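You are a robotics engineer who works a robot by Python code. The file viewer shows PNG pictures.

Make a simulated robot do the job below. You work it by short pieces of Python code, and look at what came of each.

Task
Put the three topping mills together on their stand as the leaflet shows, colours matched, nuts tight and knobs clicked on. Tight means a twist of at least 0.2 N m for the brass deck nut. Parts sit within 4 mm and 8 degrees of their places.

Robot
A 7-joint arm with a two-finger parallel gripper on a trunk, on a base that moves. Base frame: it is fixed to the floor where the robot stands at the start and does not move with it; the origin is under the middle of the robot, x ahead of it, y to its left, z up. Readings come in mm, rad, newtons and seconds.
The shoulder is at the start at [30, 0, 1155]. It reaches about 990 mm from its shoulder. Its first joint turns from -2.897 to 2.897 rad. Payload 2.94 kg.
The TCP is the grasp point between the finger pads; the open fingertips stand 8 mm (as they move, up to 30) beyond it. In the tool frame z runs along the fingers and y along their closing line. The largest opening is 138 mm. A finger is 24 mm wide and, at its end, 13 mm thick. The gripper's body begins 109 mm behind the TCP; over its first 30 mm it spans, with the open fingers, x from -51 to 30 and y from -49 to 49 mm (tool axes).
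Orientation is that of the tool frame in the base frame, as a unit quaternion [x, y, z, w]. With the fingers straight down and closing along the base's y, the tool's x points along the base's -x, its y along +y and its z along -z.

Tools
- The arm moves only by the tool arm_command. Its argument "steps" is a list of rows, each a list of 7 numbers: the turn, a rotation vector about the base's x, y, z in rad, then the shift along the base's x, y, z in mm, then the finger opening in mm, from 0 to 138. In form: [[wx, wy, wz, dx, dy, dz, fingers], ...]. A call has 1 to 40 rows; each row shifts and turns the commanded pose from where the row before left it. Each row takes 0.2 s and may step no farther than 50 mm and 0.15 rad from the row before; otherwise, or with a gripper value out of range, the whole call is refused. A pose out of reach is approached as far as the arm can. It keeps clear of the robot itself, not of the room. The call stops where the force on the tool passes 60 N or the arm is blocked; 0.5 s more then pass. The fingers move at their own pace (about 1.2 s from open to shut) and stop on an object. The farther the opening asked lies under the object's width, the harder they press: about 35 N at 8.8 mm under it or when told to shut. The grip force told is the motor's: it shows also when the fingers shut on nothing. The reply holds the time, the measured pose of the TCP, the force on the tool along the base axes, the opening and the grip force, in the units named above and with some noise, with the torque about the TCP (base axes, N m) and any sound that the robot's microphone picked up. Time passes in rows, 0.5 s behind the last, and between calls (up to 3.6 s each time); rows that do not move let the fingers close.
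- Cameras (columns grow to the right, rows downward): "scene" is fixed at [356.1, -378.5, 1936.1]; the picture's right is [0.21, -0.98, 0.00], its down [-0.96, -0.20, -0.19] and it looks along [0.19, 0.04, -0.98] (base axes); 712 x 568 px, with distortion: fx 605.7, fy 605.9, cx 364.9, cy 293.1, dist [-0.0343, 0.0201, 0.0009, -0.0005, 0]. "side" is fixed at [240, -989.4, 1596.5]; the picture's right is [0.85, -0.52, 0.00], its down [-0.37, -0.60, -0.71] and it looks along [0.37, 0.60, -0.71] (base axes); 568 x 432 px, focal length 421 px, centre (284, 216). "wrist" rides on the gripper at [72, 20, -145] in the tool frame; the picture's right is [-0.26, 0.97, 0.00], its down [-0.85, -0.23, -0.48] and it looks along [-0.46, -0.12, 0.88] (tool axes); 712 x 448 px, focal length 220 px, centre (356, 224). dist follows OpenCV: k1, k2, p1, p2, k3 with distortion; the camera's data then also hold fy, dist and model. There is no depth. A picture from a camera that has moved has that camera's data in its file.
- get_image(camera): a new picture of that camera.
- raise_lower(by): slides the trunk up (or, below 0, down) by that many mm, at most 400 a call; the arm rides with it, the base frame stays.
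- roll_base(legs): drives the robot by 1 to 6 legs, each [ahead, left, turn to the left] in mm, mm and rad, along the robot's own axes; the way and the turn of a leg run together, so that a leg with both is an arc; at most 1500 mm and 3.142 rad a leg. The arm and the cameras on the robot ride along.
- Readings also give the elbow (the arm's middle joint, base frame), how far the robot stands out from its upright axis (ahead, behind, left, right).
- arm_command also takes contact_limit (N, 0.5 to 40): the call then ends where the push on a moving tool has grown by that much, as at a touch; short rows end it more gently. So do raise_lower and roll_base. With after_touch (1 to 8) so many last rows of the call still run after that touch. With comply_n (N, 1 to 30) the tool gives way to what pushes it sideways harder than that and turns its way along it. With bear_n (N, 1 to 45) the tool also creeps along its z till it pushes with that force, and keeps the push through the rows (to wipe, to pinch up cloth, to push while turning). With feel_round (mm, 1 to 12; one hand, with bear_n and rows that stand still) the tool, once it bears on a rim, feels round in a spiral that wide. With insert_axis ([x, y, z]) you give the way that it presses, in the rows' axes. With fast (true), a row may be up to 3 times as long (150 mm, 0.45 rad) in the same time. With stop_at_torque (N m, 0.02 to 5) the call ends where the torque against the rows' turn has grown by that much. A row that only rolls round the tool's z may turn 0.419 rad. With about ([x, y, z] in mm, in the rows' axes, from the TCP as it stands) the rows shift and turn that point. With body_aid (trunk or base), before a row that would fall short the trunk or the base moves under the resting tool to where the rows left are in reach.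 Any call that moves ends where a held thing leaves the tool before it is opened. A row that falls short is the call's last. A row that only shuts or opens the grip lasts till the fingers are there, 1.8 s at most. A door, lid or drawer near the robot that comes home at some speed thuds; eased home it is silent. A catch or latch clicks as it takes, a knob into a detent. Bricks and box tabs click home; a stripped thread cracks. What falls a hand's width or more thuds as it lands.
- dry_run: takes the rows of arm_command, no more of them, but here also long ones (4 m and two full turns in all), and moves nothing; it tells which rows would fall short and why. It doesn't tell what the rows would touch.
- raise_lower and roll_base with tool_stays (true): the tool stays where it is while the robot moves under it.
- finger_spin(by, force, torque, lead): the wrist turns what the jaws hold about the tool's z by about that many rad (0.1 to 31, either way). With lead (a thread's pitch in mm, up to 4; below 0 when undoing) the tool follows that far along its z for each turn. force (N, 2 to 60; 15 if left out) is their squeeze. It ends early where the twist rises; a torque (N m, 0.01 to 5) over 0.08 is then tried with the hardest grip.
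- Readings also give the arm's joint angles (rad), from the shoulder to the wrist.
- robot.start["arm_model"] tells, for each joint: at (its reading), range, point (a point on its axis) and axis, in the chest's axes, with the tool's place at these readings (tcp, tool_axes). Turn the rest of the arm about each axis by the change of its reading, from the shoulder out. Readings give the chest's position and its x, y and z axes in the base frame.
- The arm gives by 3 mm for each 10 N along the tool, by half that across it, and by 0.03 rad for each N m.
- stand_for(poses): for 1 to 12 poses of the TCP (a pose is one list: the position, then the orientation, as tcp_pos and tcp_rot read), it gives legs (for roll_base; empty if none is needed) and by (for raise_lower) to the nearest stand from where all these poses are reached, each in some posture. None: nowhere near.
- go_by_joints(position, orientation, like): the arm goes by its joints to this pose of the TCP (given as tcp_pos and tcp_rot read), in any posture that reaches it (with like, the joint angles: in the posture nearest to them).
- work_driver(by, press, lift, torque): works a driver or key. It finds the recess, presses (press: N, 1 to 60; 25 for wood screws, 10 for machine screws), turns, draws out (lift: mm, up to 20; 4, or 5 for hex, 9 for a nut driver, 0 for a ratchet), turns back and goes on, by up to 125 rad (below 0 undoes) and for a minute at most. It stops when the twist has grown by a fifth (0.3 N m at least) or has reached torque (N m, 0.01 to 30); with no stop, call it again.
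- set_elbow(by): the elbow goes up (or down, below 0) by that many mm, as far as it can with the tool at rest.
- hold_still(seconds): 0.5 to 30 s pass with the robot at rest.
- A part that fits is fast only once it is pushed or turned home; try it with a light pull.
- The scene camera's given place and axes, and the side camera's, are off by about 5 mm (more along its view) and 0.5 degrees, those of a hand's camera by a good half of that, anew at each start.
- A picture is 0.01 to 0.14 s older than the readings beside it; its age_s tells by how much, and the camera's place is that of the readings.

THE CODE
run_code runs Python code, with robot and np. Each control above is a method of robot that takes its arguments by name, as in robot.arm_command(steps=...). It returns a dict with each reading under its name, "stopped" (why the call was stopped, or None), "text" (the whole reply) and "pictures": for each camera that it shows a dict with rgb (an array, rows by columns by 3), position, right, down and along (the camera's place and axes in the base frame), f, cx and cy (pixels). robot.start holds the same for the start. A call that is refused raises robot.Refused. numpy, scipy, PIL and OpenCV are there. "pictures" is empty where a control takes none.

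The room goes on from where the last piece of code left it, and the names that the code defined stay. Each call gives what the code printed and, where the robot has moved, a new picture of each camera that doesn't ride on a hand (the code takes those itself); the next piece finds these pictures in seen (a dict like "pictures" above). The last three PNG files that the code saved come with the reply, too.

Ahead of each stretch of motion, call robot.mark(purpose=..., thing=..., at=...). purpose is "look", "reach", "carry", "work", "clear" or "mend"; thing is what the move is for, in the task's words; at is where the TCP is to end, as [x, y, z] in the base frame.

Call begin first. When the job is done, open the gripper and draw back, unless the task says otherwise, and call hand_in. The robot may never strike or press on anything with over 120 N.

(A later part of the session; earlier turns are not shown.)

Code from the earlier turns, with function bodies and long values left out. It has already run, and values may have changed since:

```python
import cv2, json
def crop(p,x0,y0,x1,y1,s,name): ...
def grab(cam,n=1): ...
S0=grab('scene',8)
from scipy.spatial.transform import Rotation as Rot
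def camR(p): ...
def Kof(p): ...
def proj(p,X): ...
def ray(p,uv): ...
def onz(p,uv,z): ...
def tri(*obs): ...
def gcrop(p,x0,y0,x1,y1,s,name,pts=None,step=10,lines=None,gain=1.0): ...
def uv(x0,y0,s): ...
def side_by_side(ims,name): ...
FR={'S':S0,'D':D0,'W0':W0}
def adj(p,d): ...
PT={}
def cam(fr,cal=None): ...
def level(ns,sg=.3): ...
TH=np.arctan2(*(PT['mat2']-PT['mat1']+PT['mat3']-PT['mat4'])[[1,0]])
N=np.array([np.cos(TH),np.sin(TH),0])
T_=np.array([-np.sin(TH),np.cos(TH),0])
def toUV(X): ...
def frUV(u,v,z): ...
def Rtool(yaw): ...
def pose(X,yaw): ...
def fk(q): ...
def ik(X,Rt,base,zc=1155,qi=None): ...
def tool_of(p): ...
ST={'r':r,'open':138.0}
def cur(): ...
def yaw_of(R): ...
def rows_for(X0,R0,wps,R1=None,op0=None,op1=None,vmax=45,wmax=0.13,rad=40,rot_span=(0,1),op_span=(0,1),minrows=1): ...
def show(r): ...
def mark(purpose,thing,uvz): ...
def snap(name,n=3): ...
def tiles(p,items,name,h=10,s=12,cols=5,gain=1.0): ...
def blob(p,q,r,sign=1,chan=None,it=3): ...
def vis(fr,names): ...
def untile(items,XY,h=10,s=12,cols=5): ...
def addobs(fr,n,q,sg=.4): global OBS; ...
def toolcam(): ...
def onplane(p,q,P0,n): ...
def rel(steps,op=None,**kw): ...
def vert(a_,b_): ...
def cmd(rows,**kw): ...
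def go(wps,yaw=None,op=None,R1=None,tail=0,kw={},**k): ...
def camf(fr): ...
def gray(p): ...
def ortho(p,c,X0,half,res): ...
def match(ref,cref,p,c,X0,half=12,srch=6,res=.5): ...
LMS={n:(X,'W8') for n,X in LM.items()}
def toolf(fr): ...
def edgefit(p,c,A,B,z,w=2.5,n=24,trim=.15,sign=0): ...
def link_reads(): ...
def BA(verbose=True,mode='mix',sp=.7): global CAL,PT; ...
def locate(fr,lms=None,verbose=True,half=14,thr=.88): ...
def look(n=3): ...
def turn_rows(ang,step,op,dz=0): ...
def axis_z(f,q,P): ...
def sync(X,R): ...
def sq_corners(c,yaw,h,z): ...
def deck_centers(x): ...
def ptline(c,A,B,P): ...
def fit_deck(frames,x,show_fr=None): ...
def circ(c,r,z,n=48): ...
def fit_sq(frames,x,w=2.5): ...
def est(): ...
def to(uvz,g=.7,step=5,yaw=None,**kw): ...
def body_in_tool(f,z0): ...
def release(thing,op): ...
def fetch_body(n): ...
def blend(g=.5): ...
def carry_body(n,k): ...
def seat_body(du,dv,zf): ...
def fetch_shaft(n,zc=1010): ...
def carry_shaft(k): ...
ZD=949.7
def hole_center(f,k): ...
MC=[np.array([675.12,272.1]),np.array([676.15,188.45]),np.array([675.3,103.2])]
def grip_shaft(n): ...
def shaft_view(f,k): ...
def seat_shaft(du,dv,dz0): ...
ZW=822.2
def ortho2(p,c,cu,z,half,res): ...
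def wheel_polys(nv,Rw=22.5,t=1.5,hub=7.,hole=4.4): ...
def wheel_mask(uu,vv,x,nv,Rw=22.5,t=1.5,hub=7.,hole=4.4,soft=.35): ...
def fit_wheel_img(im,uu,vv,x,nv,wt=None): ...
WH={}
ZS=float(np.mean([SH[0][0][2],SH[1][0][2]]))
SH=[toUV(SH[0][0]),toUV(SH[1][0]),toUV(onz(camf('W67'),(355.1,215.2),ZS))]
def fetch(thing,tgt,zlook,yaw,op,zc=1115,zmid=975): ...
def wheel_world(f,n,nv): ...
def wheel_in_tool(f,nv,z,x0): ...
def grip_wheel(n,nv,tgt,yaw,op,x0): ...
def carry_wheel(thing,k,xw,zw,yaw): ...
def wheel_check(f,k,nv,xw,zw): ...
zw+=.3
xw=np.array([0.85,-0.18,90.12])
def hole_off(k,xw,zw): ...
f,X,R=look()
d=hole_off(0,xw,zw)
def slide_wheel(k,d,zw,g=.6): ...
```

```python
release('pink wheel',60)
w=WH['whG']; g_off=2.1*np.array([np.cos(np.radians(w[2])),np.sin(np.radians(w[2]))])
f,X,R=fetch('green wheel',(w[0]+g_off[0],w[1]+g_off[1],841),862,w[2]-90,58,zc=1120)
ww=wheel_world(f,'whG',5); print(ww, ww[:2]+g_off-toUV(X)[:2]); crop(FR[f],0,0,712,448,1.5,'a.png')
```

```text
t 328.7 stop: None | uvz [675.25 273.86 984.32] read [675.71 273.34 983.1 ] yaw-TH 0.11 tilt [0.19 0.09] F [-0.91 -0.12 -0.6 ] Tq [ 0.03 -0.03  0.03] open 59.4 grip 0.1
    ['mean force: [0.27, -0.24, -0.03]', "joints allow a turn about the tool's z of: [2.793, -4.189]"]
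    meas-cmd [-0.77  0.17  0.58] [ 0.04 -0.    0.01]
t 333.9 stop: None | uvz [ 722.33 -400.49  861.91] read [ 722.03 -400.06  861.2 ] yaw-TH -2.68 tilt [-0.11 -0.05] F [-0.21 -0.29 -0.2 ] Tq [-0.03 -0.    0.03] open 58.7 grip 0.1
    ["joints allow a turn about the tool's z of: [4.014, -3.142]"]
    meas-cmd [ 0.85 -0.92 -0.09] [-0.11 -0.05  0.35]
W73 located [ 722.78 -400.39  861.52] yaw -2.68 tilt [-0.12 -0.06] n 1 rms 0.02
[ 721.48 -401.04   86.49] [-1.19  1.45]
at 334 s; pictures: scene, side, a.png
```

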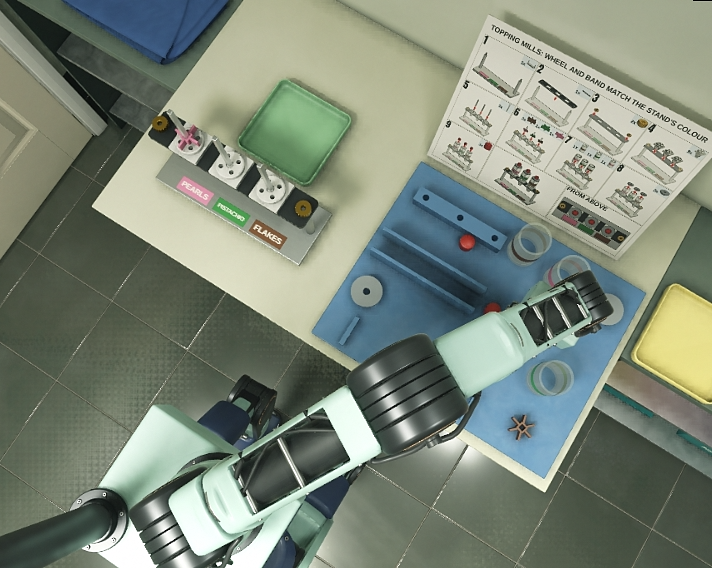

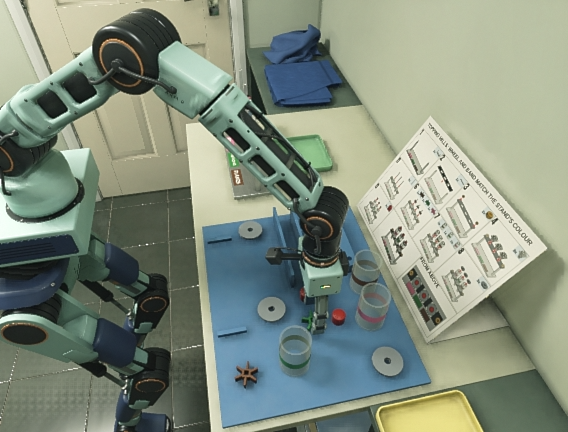

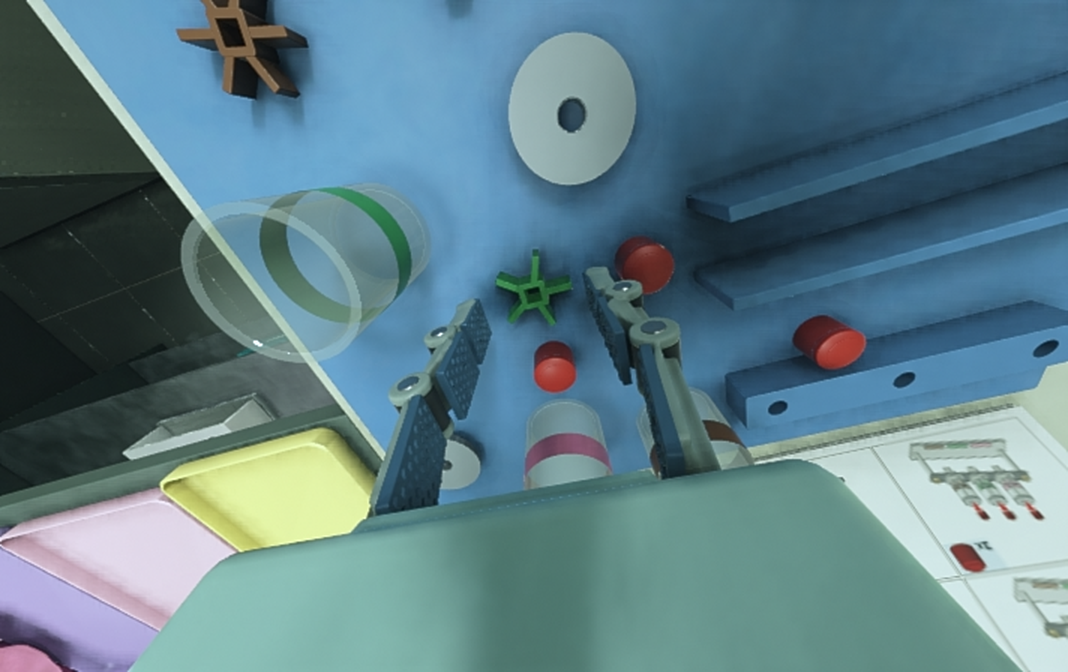

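```python
r=to((ww[0]+g_off[0],ww[1]+g_off[1],841.5),g=.6,yaw=ww[2]-90,step=7,contact_limit=5)
f,X,R=look(); z=X[2]-ZW; x,L=wheel_in_tool(f,5,z,[0,-2,90]); print(x,z); gcrop(FR[f],300,155,410,255,8,'a.png',lines=L,gain=1.3)
```

```text
t 335.1 stop: None | uvz [ 720.99 -400.05  842.55] read [ 722.12 -399.71  841.  ] yaw-TH -3.13 tilt [-0.13 -0.08] F [ 0.63  0.02 -0.3 ] Tq [ 0.02 -0.02  0.02] open 58.7 grip 0.1
    ["joints allow a turn about the tool's z of: [4.014, -3.142]"]
    meas-cmd [ 0.23 -1.35  0.57] [-0.13 -0.08  0.39]
W74 located [ 722.53 -399.87  841.76] yaw -3.14 tilt [-0.13 -0.09] n 1 rms 0.02
[ 0.95 -1.15 89.97] 19.555197186982923
at 335 s; pictures: scene, side, a.png
```

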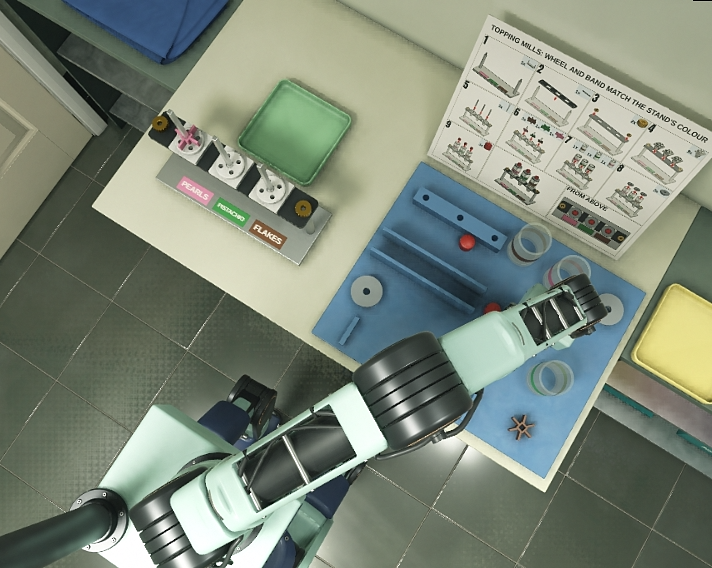

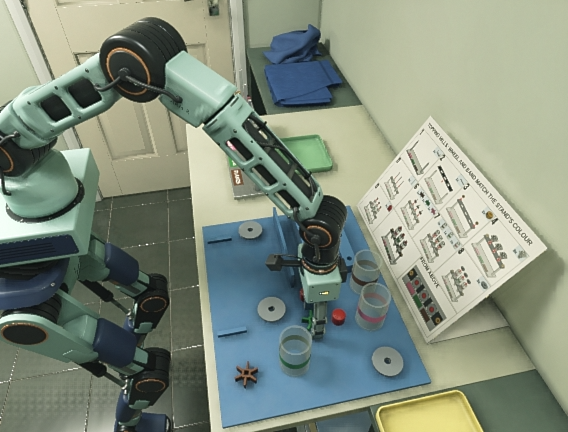

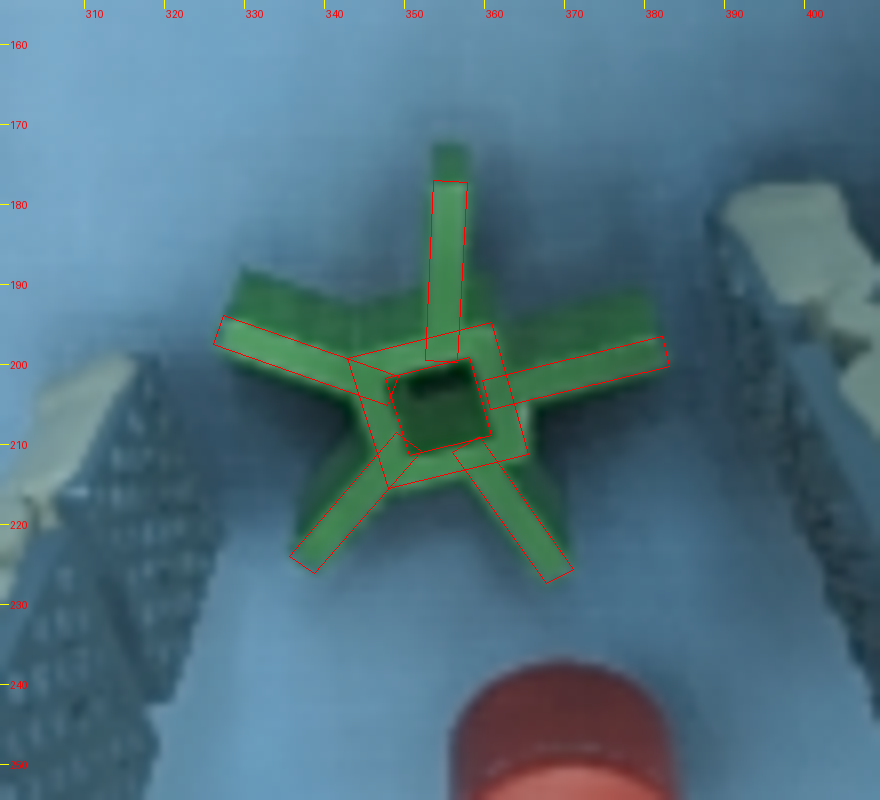

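```python
rel([(-0.8,0.7,-0.3,0,50),(0,0,0,0,34),(0,0,0,0,34)])
f,X,R=look(); zw=X[2]-ZW; xw,L=wheel_in_tool(f,5,zw,[0,-2,90]); print(xw,zw); gcrop(FR[f],300,155,410,255,8,'a.png',lines=L,gain=1.3); blend(.4)
```

```text
t 336.0 stop: None | uvz [ 720.97 -399.54  843.02] read [ 721.08 -398.59  841.6 ] yaw-TH -3.31 tilt [-0.16 -0.04] F [0.44 0.26 0.7 ] Tq [ 0.01 -0.03  0.03] open 42.6 grip 27.6
    ['mean force: [-0.26, 0.24, 0.12]', "joints allow a turn about the tool's z of: [4.014, -3.142]"]
    meas-cmd [ 1.01 -1.54  1.34] [-0.16 -0.04  0.22]
W75 located [ 721.45 -398.29  842.27] yaw -3.31 tilt [-0.15 -0.05] n 1 rms 0.02
[-0.08 -2.07 88.9 ] 20.065995491146055
at 336 s; pictures: scene, side, a.png
```

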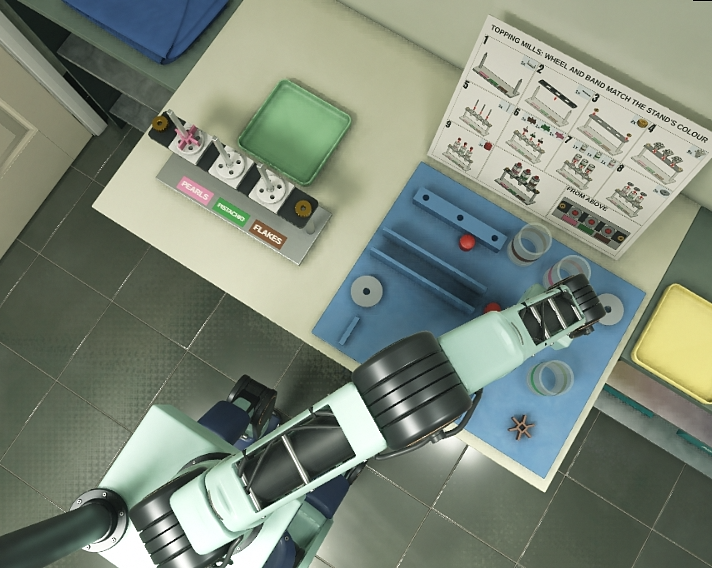

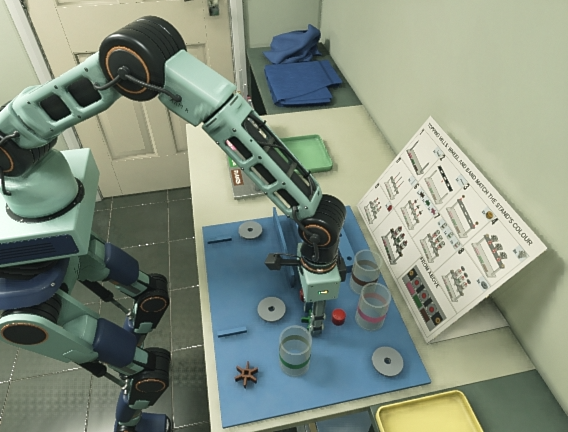

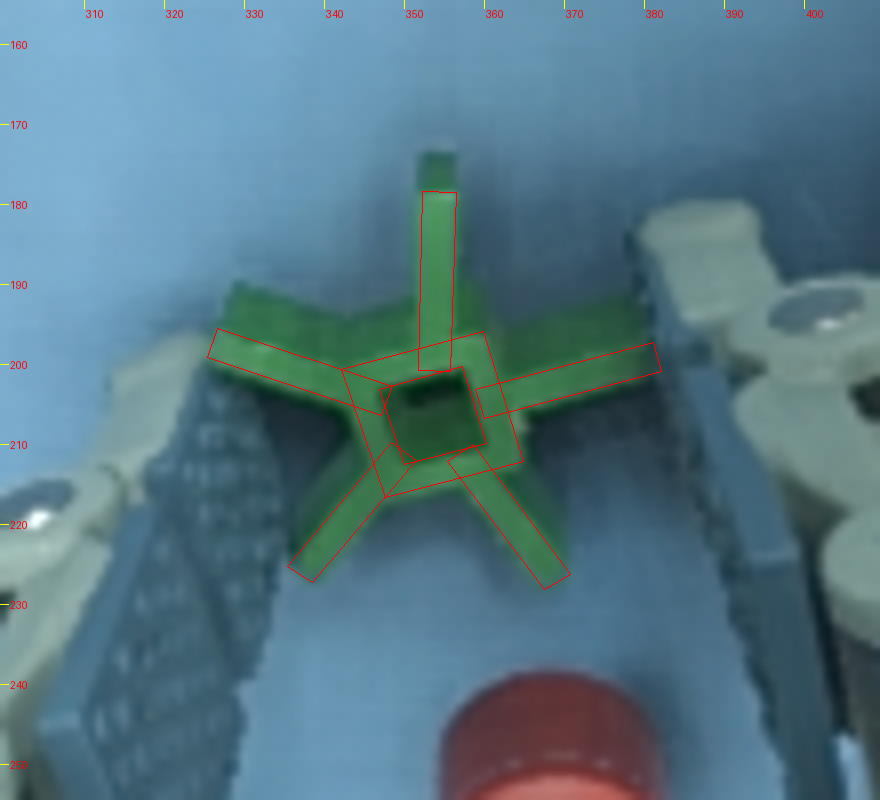

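```python
f,X,R=carry_wheel('green wheel',1,xw,zw,xw[2]-90)
d=hole_off(1,xw,zw); wheel_check(f,1,5,xw,zw)
```

```text
t 340.6 stop: None | uvz [ 675.88  189.21 1102.43] read [ 675.96  190.06 1102.2 ] yaw-TH -0.91 tilt [ 0.05 -0.04] F [-0.65 -0.55  0.4 ] Tq [-0.    0.03  0.  ] open 42.6 grip 28.1
    ["joints allow a turn about the tool's z of: [2.618, -4.189]"]
    meas-cmd [0.95 0.12 1.9 ] [ 0.05 -0.04  0.19]
W76 located [ 675.07  189.71 1101.66] yaw -0.90 tilt [ 0.04 -0.01] n 11 rms 0.07
shaft - hole [ -0.15  -0.64 -10.01]
in hand [-0.03 -2.13 88.44] shaft - hole [ -0.1   -0.58 -10.01] yaw err 0.6650408564740502
at 341 s; pictures: scene, side, a.png
```

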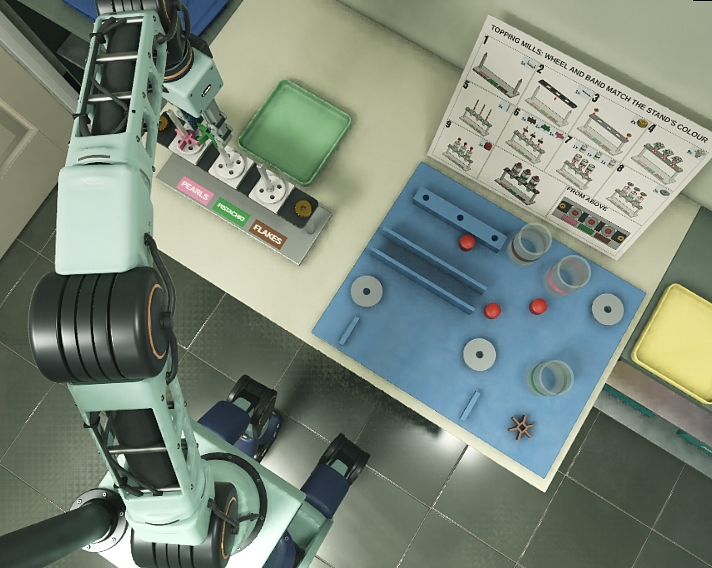

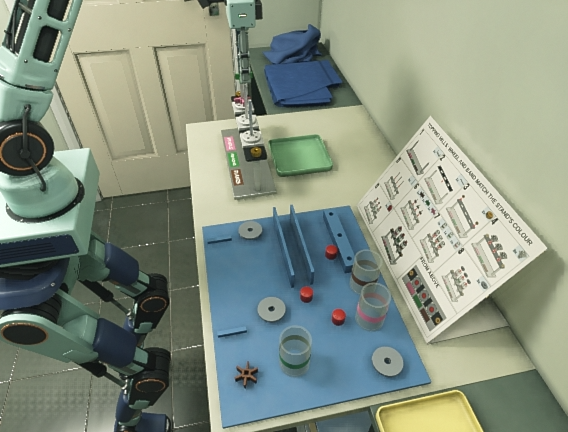

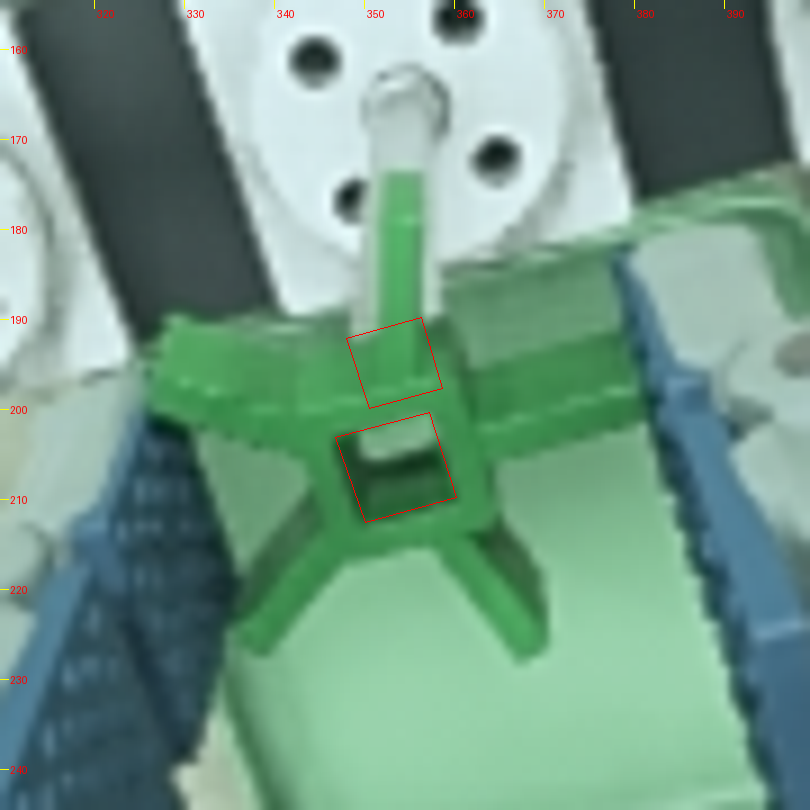

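```python
zb=slide_wheel(1,d,zw)
if zb<951:
    release('green wheel',58)
    w=WH['whB']
    f,X,R=fetch('brown wheel',(w[0],w[1],841),862,w[2]-90,62,zc=1120,zmid=985)
    ww=wheel_world(f,'whB',6); print(ww, ww[:2]-toUV(X)[:2]); crop(FR[f],0,0,712,448,1.5,'b.png')
```

```text
t 346.6 stop: stopped in row 18: the force on the tool changed by as much as was asked; the commanded pose now lies on the row's line, as far along as the tool got | uvz [676.95 189.46 985.76] read [676.63 188.49 984.9 ] yaw-TH -0.89 tilt [0.05 0.02] F [ 1.02 -0.16  0.1 ] Tq [-0.03 -0.01 -0.01] open 42.6 grip 28.0
    ["joints allow a turn about the tool's z of: [2.967, -4.189]", "stopped in row 18: the force on the tool changed by as much as was asked; the commanded pose now lies on the row's line, as far along as the tool got"]
    meas-cmd [0. 0. 0.] [0. 0. 0.]
W77 located [676.17 190.4  984.98] yaw -0.87 tilt [0.03 0.03] n 11 rms 0.07
wheel bottom z 948.4104427701122
t 347.1 stop: None | uvz [676.95 189.45 985.76] read [676.63 188.49 984.8 ] yaw-TH -0.89 tilt [0.05 0.02] F [-0.31  0.85  0.2 ] Tq [-0.01 -0.01  0.03] open 58.0 grip 0.0
    ['mean force: [0.09, -0.24, 0.16]', "joints allow a turn about the tool's z of: [2.967, -4.189]"]
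    meas-cmd [ 0.78 -0.95  0.79] [ 0.02 -0.02 -0.02]
t 352.3 stop: None | uvz [ 568.48 -489.24  864.45] read [ 568.48 -488.56  863.7 ] yaw-TH -16.71 tilt [-0.01 -0.04] F [-0.33 -0.86 -0.6 ] Tq [ 0.01 -0.01 -0.02] open 61.7 grip 0.1
    ["joints allow a turn about the tool's z of: [4.363, -3.316]"]
    meas-cmd [-0.57 -1.98  2.45] [-0.01 -0.04  0.02]
W78 located [ 569.68 -486.96  861.49] yaw -17.03 tilt [ 0.16 -0.13] n 2 rms 0.19
[ 568.94 -484.97   72.85] [-0.74  2.  ]
at 352 s; pictures: scene, side, a.png, b.png
```

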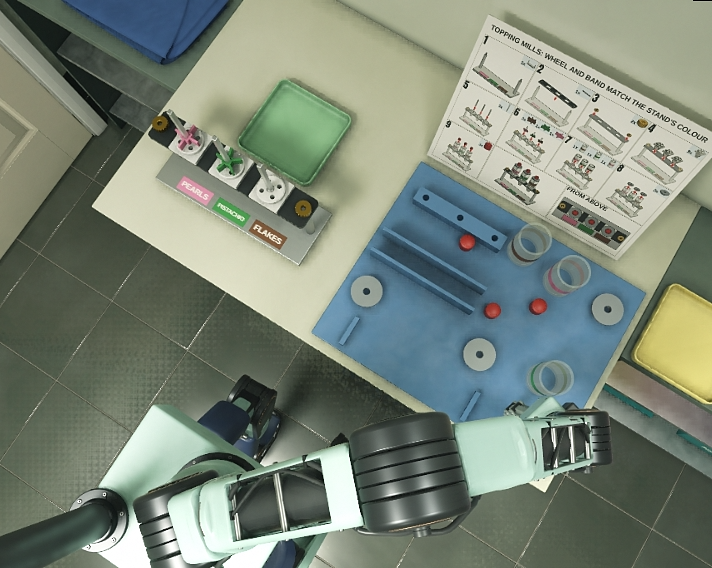

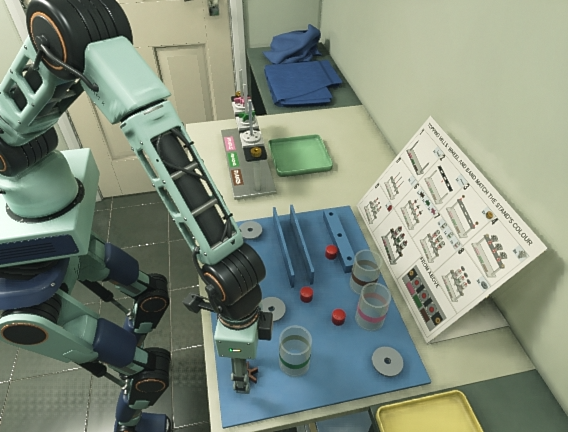

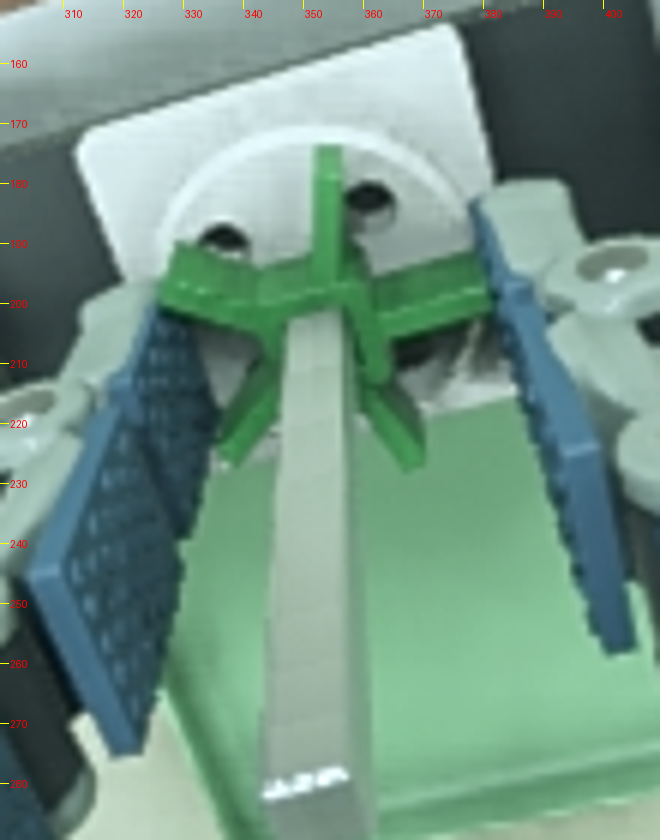

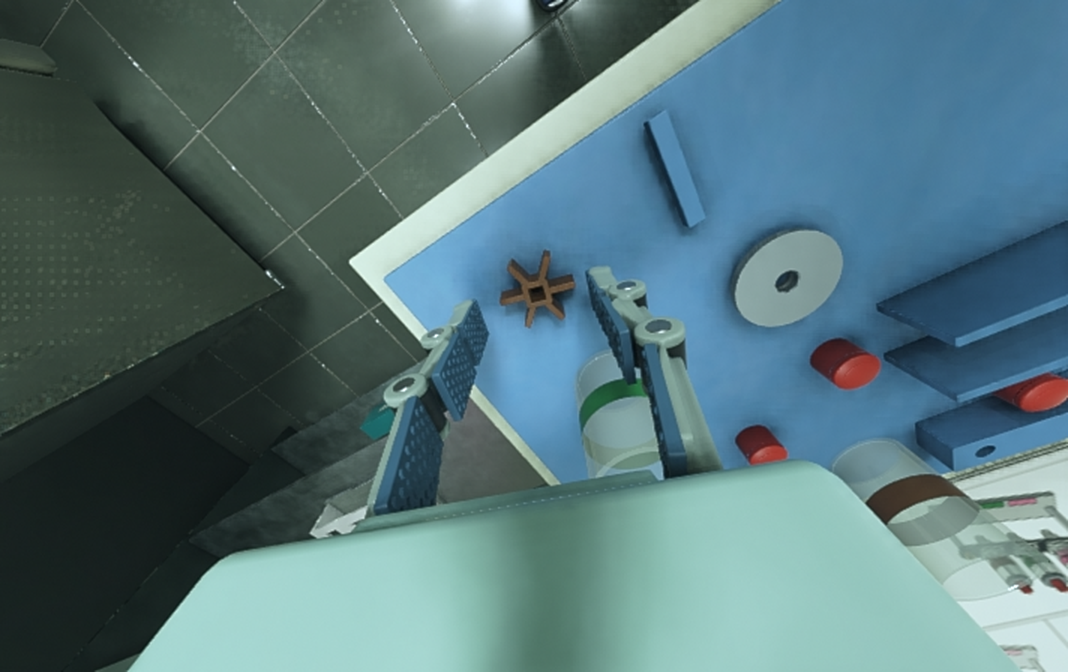

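```python
LMS.pop('mat4',None)
X,R=locate(f); ST['LX'],ST['LR']=X,R
ww=wheel_world(f,'whB',6); print(ww, ww[:2]-toUV(X)[:2])
xw,zw=grip_wheel('whB',6,(ww[0],ww[1],841.5),ww[2]-90,37,[0,0,90])
```

```text
W78 located [ 568.82 -488.52  864.39] yaw -16.71 tilt [ 0.   -0.05] n 1 rms 0.02
[ 568.97 -487.21   73.24] [0.15 1.31]
t 353.6 stop: None | uvz [ 570.12 -488.4   842.22] read [ 570.64 -487.78  841.5 ] yaw-TH -16.68 tilt [-0.04 -0.17] F [ 0.09  0.35 -0.2 ] Tq [ 0.01 -0.04 -0.02] open 61.7 grip 0.1
    ["joints allow a turn about the tool's z of: [4.363, -3.316]"]
    meas-cmd [ 0.99 -1.8   3.11] [-0.04 -0.17  0.05]
t 354.4 stop: None | uvz [ 570.19 -488.26  842.02] read [ 570.61 -487.69  841.3 ] yaw-TH -16.68 tilt [-0.04 -0.18] F [ 0.77 -0.36  0.1 ] Tq [0.01 0.04 0.01] open 46.9 grip 30.8
    ['mean force: [0.16, -0.13, -0.05]', "joints allow a turn about the tool's z of: [4.363, -3.316]"]
    meas-cmd [ 1.07 -1.65  2.91] [-0.04 -0.18  0.06]
W79 located [ 569.72 -487.13  841.44] yaw -16.66 tilt [-0.02 -0.17] n 1 rms 0.03
in hand [ 0.54 -0.19 90.06] 19.169468224770753
at 354 s; pictures: scene, side, a.png
```

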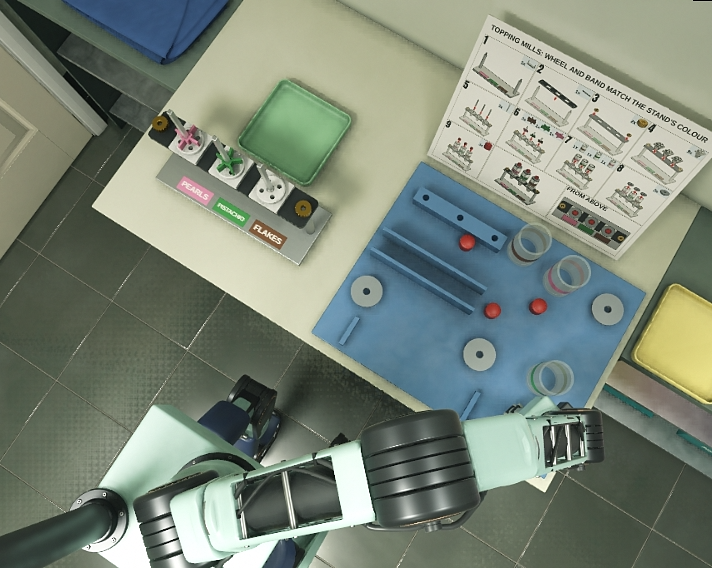

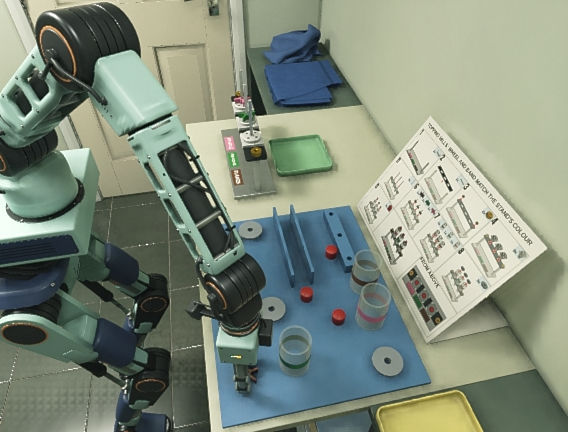

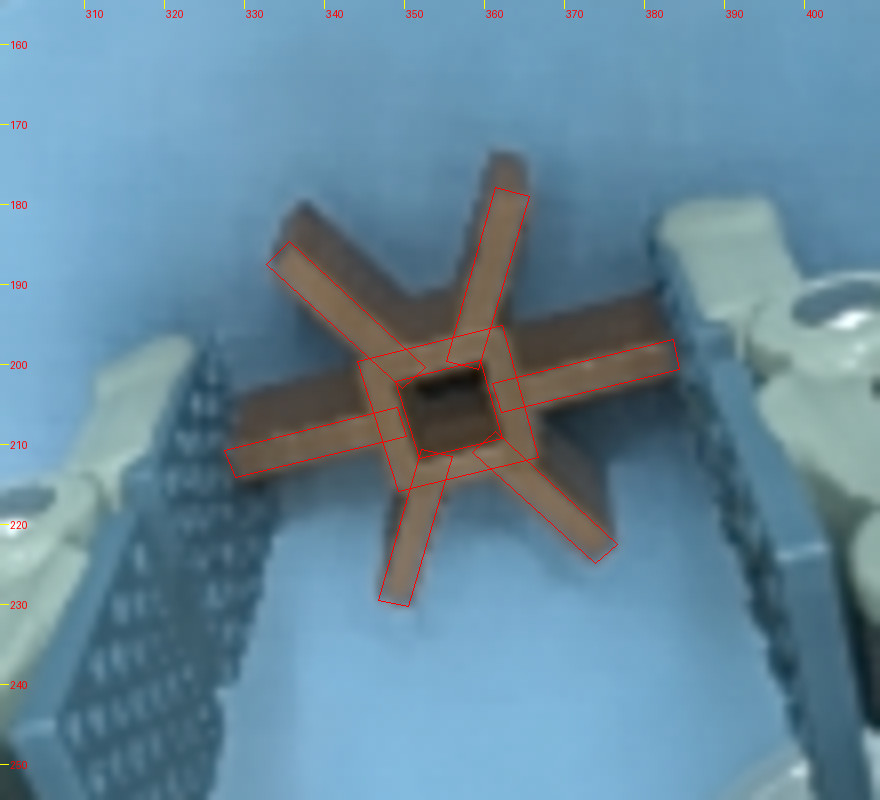

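```python
f,X,R=carry_wheel('brown wheel',2,xw,zw,0.4)
d=hole_off(2,xw,zw); wheel_check(f,2,6,xw,zw)
crop(FR[f],0,0,712,448,2,'b.png')
```

```text
t 359.0 stop: None | uvz [ 675.64  104.82 1100.37] read [ 676.1  104.4 1099. ] yaw-TH 0.31 tilt [-0.26  0.26] F [-0.1   0.28 -0.3 ] Tq [ 0.    0.02 -0.03] open 46.9 grip 29.9
    ["joints allow a turn about the tool's z of: [3.316, -4.189]"]
    meas-cmd [-0.72  1.48  0.73] [-0.26  0.26 -0.09]
W80 located [ 676.17  105.38 1099.65] yaw 0.36 tilt [-0.26  0.25] n 11 rms 0.12
shaft - hole [ 0.34 -1.88 -9.02]
in hand [ 1.48  0.04 90.36] shaft - hole [ 1.28 -2.1  -9.02] yaw err -0.002827198139144116
at 359 s; pictures: scene, side, a.png, b.png
```

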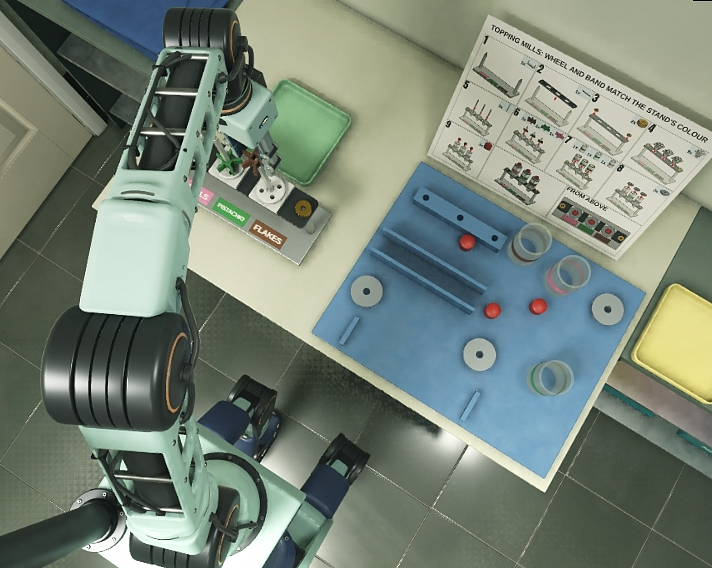

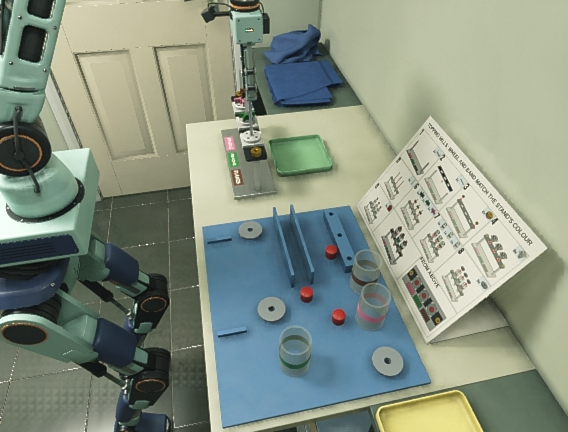

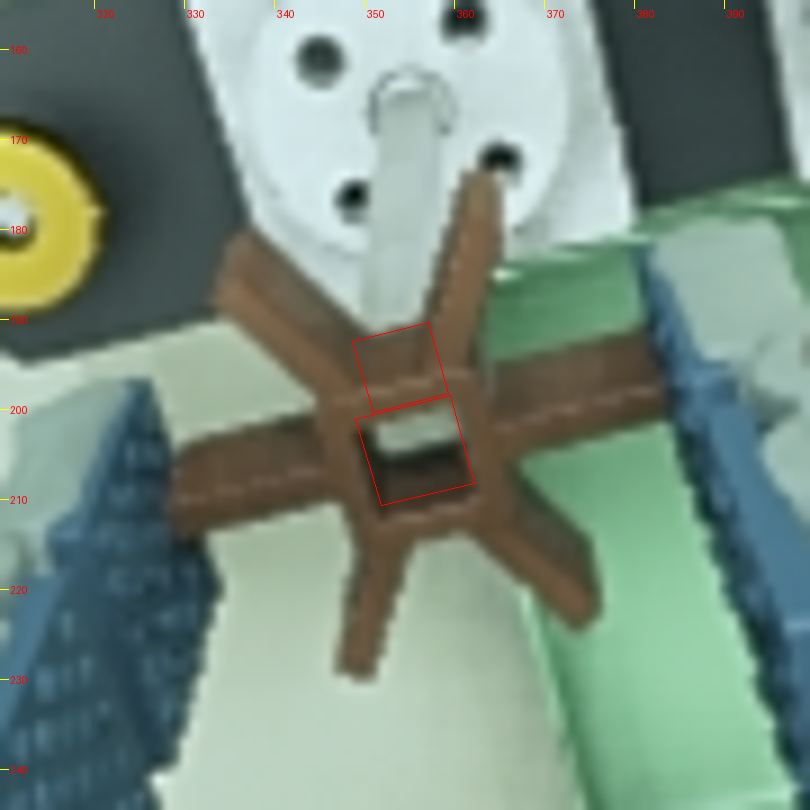

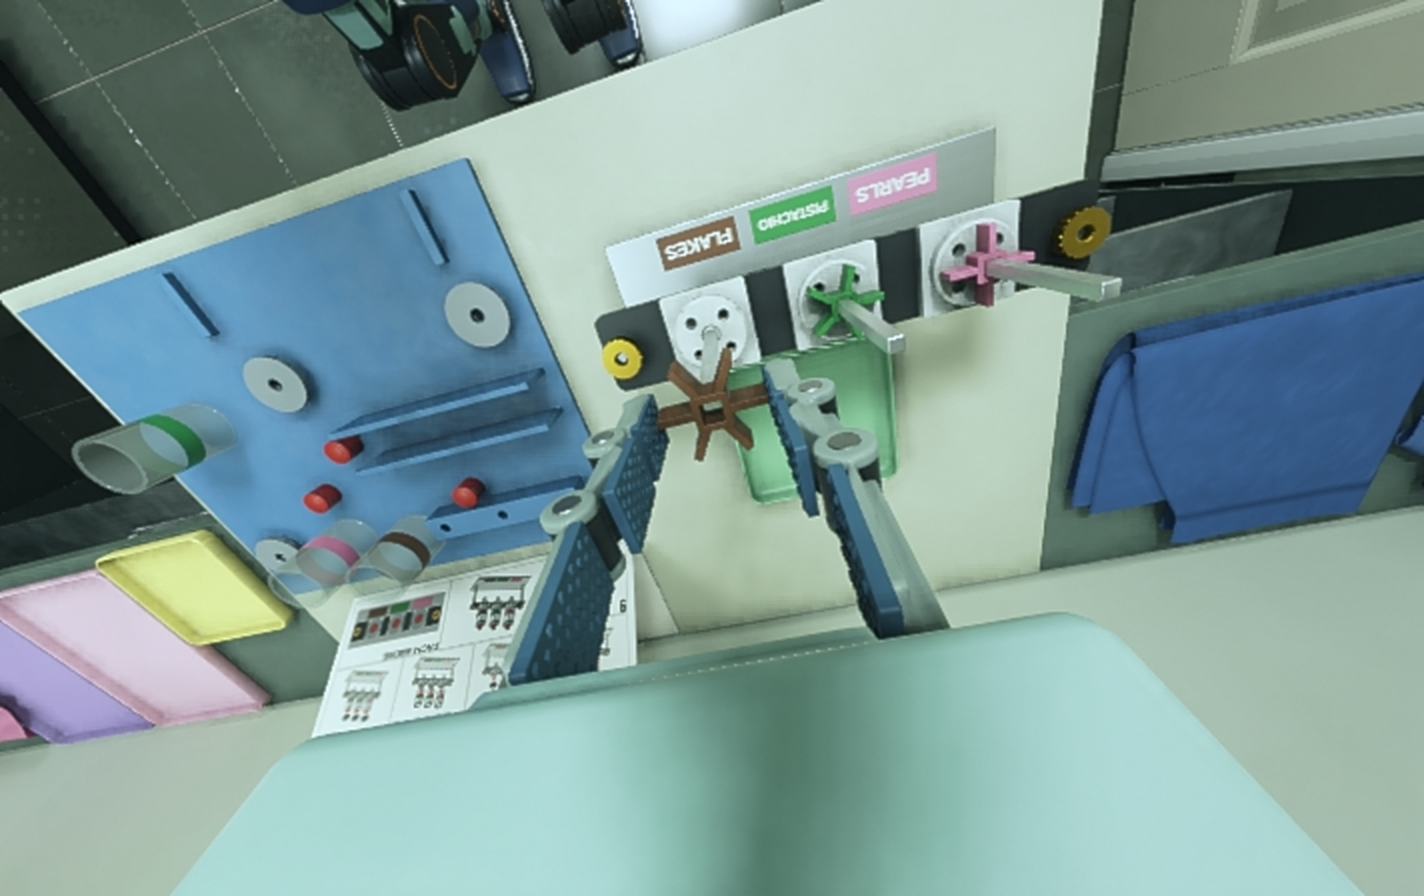

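```python
rel([(d[0]*.7,d[1]*.7,-3),(0,0,-3)])
f,X,R=look(); d=hole_off(2,xw,zw)
if np.hypot(d[0],d[1])<1.5: zb=slide_wheel(2,d,zw)
```

```text
t 359.8 stop: None | uvz [ 676.18  104.29 1094.  ] read [ 676.41  103.55 1094.2 ] yaw-TH 0.37 tilt [-0.17  0.21] F [-0.41 -0.04  0.2 ] Tq [0.02 0.02 0.02] open 46.9 grip 30.7
    ["joints allow a turn about the tool's z of: [3.316, -4.189]"]
    meas-cmd [-0.41  2.27  0.37] [-0.17  0.21 -0.03]
W81 located [ 676.53  103.83 1093.84] yaw 0.37 tilt [-0.23  0.2 ] n 11 rms 0.11
shaft - hole [-0.05 -0.35 -3.22]
t 365.8 stop: stopped in row 17: the force on the tool changed by as much as was asked; the commanded pose now lies on the row's line, as far along as the tool got | uvz [675.7  102.11 984.15] read [675.88 102.09 985.2 ] yaw-TH 0.36 tilt [-0.24  0.18] F [0.24 0.51 0.5 ] Tq [ 0.01  0.   -0.01] open 46.9 grip 30.6
    ["joints allow a turn about the tool's z of: [3.316, -4.189]", "stopped in row 17: the force on the tool changed by as much as was asked; the commanded pose now lies on the row's line, as far along as the tool got"]
    meas-cmd [0. 0. 0.] [0. 0. 0.]
W82 located [676.64 102.48 984.53] yaw 0.37 tilt [-0.26  0.17] n 10 rms 0.11
wheel bottom z 948.8616740543832
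at 366 s; pictures: scene, side, a.png
```

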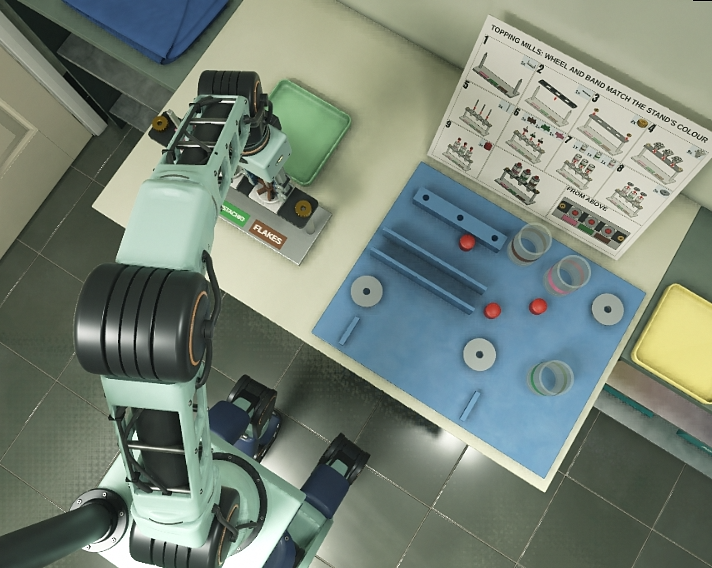

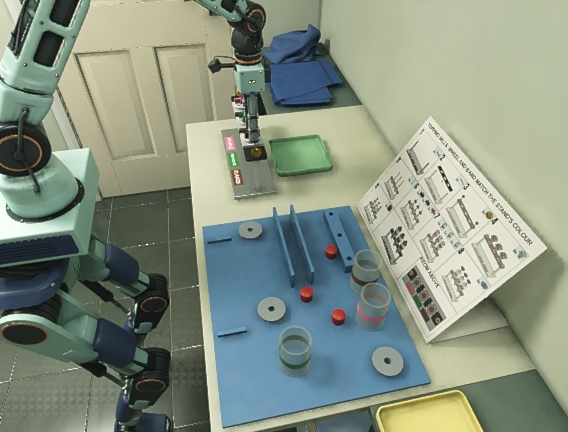

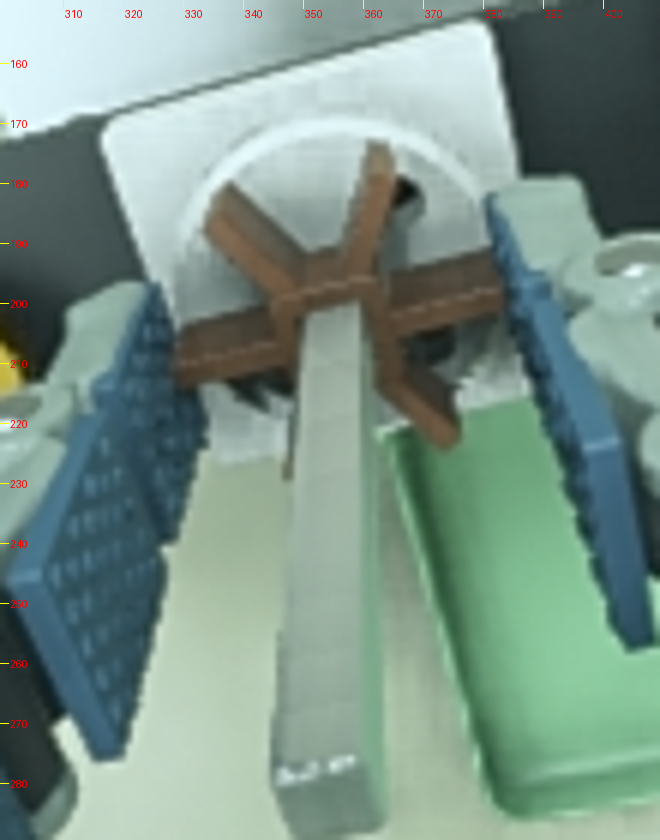

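```python
def circ_pts(p,c,cu,r,z,w=2.5,n=60,sign=0):
    g=p['f32'].astype(np.float32); t=np.linspace(0,2*np.pi,n,endpoint=False)
    C=frUV(cu[0],cu[1],z)+r*(np.cos(t)[:,None]*N+np.sin(t)[:,None]*T_); q=proj(c,C); tg=np.roll(q,-1,0)-np.roll(q,1,0); tg/=np.linalg.norm(tg,axis=1,keepdims=True)
    nn=np.c_[-tg[:,1],tg[:,0]]; ts=np.arange(-w,w+.01,.25); out=[]
    for i in range(n):
        if not(4<q[i,0]<g.shape[1]-4 and 4<q[i,1]<(310 if g.shape[0]==448 else g.shape[0]-4)): continue
        pr=np.mean([cv2.remap(g,(q[i,0]+k*tg[i,0]+ts*nn[i,0]).astype(np.float32)[None],(q[i,1]+k*tg[i,1]+ts*nn[i,1]).astype(np.float32)[None],cv2.INTER_CUBIC)[0] for k in(-.7,0,.7)],0)
        m=np.linalg.norm(np.gradient(pr,axis=0),axis=1); j=m.argmax()
        if 1<j<len(ts)-2 and m[j]>1.5:
            ww_=np.clip(m[max(0,j-4):j+5]-.5*m[j],0,None); out.append((t[i],q[i]+nn[i]*(ww_*ts[max(0,j-4):j+5]).sum()/ww_.sum()))
    return out
def tube_lines(fr,cu,R_=28.5,zs=(806,896)):
    return [proj(camf(fr),circ(cu,R_,z)) for z in zs]
TB={n:toUV(PT[n])[:2] for n in ['tubeB','tubeP','tubeG']}; print(TB,[PT[n][2] for n in TB])
side_by_side([gcrop(FR['W73'],110,110,300,250,4,None,lines=tube_lines('W73',TB['tubeG'])),gcrop(FR['W68'],135,55,320,210,3.6,None,lines=tube_lines('W68',TB['tubeG']))],'a.png')
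side_by_side([gcrop(FR['W24'],50,160,300,290,3,None,lines=tube_lines('W24',TB['tubeB'])+tube_lines('W24',TB['tubeP'])),gcrop(FR['W68'],430,90,712,300,2.6,None,lines=tube_lines('W68',TB['tubeB'])+tube_lines('W68',TB['tubeP']))],'b.png')
gcrop(S0,495,210,605,310,9,'c.png',lines=tube_lines('S',TB['tubeB'])+tube_lines('S',TB['tubeP']))
def dry(wps,yaw=0):
    X=ST['cmd'];R=ST['cmdR'];rows=[]
    for i,w_ in enumerate(wps):
        Y=frUV(*w_); rv=Rot.from_matrix(Rtool(TH+np.radians(yaw)).as_matrix()@R.T).as_rotvec() if i==0 else np.zeros(3)
        rows.append([float(x) for x in np.r_[rv,Y-X,60]]); X=Y
    return robot.dry_run(steps=rows)['text']
est()
print(dry([(676,102,1120),(700,20,1110),(830,-400,985),(844,-415.5,945),(844,-415.5,900),(842,-413,950),(790,-330,1050),(675,200,1170),(675,272,1170)]))
```

```text
{'tubeB': array([ 856.17, -328.64]), 'tubeP': array([ 843.76, -415.48]), 'tubeG': array([ 664.32, -478.48])} [np.float64(897.1592566463114), np.float64(895.0949762693472), np.float64(895.4971387373754)]
every row is in reach
at 366 s; pictures: scene, side, a.png, b.png, c.png
```

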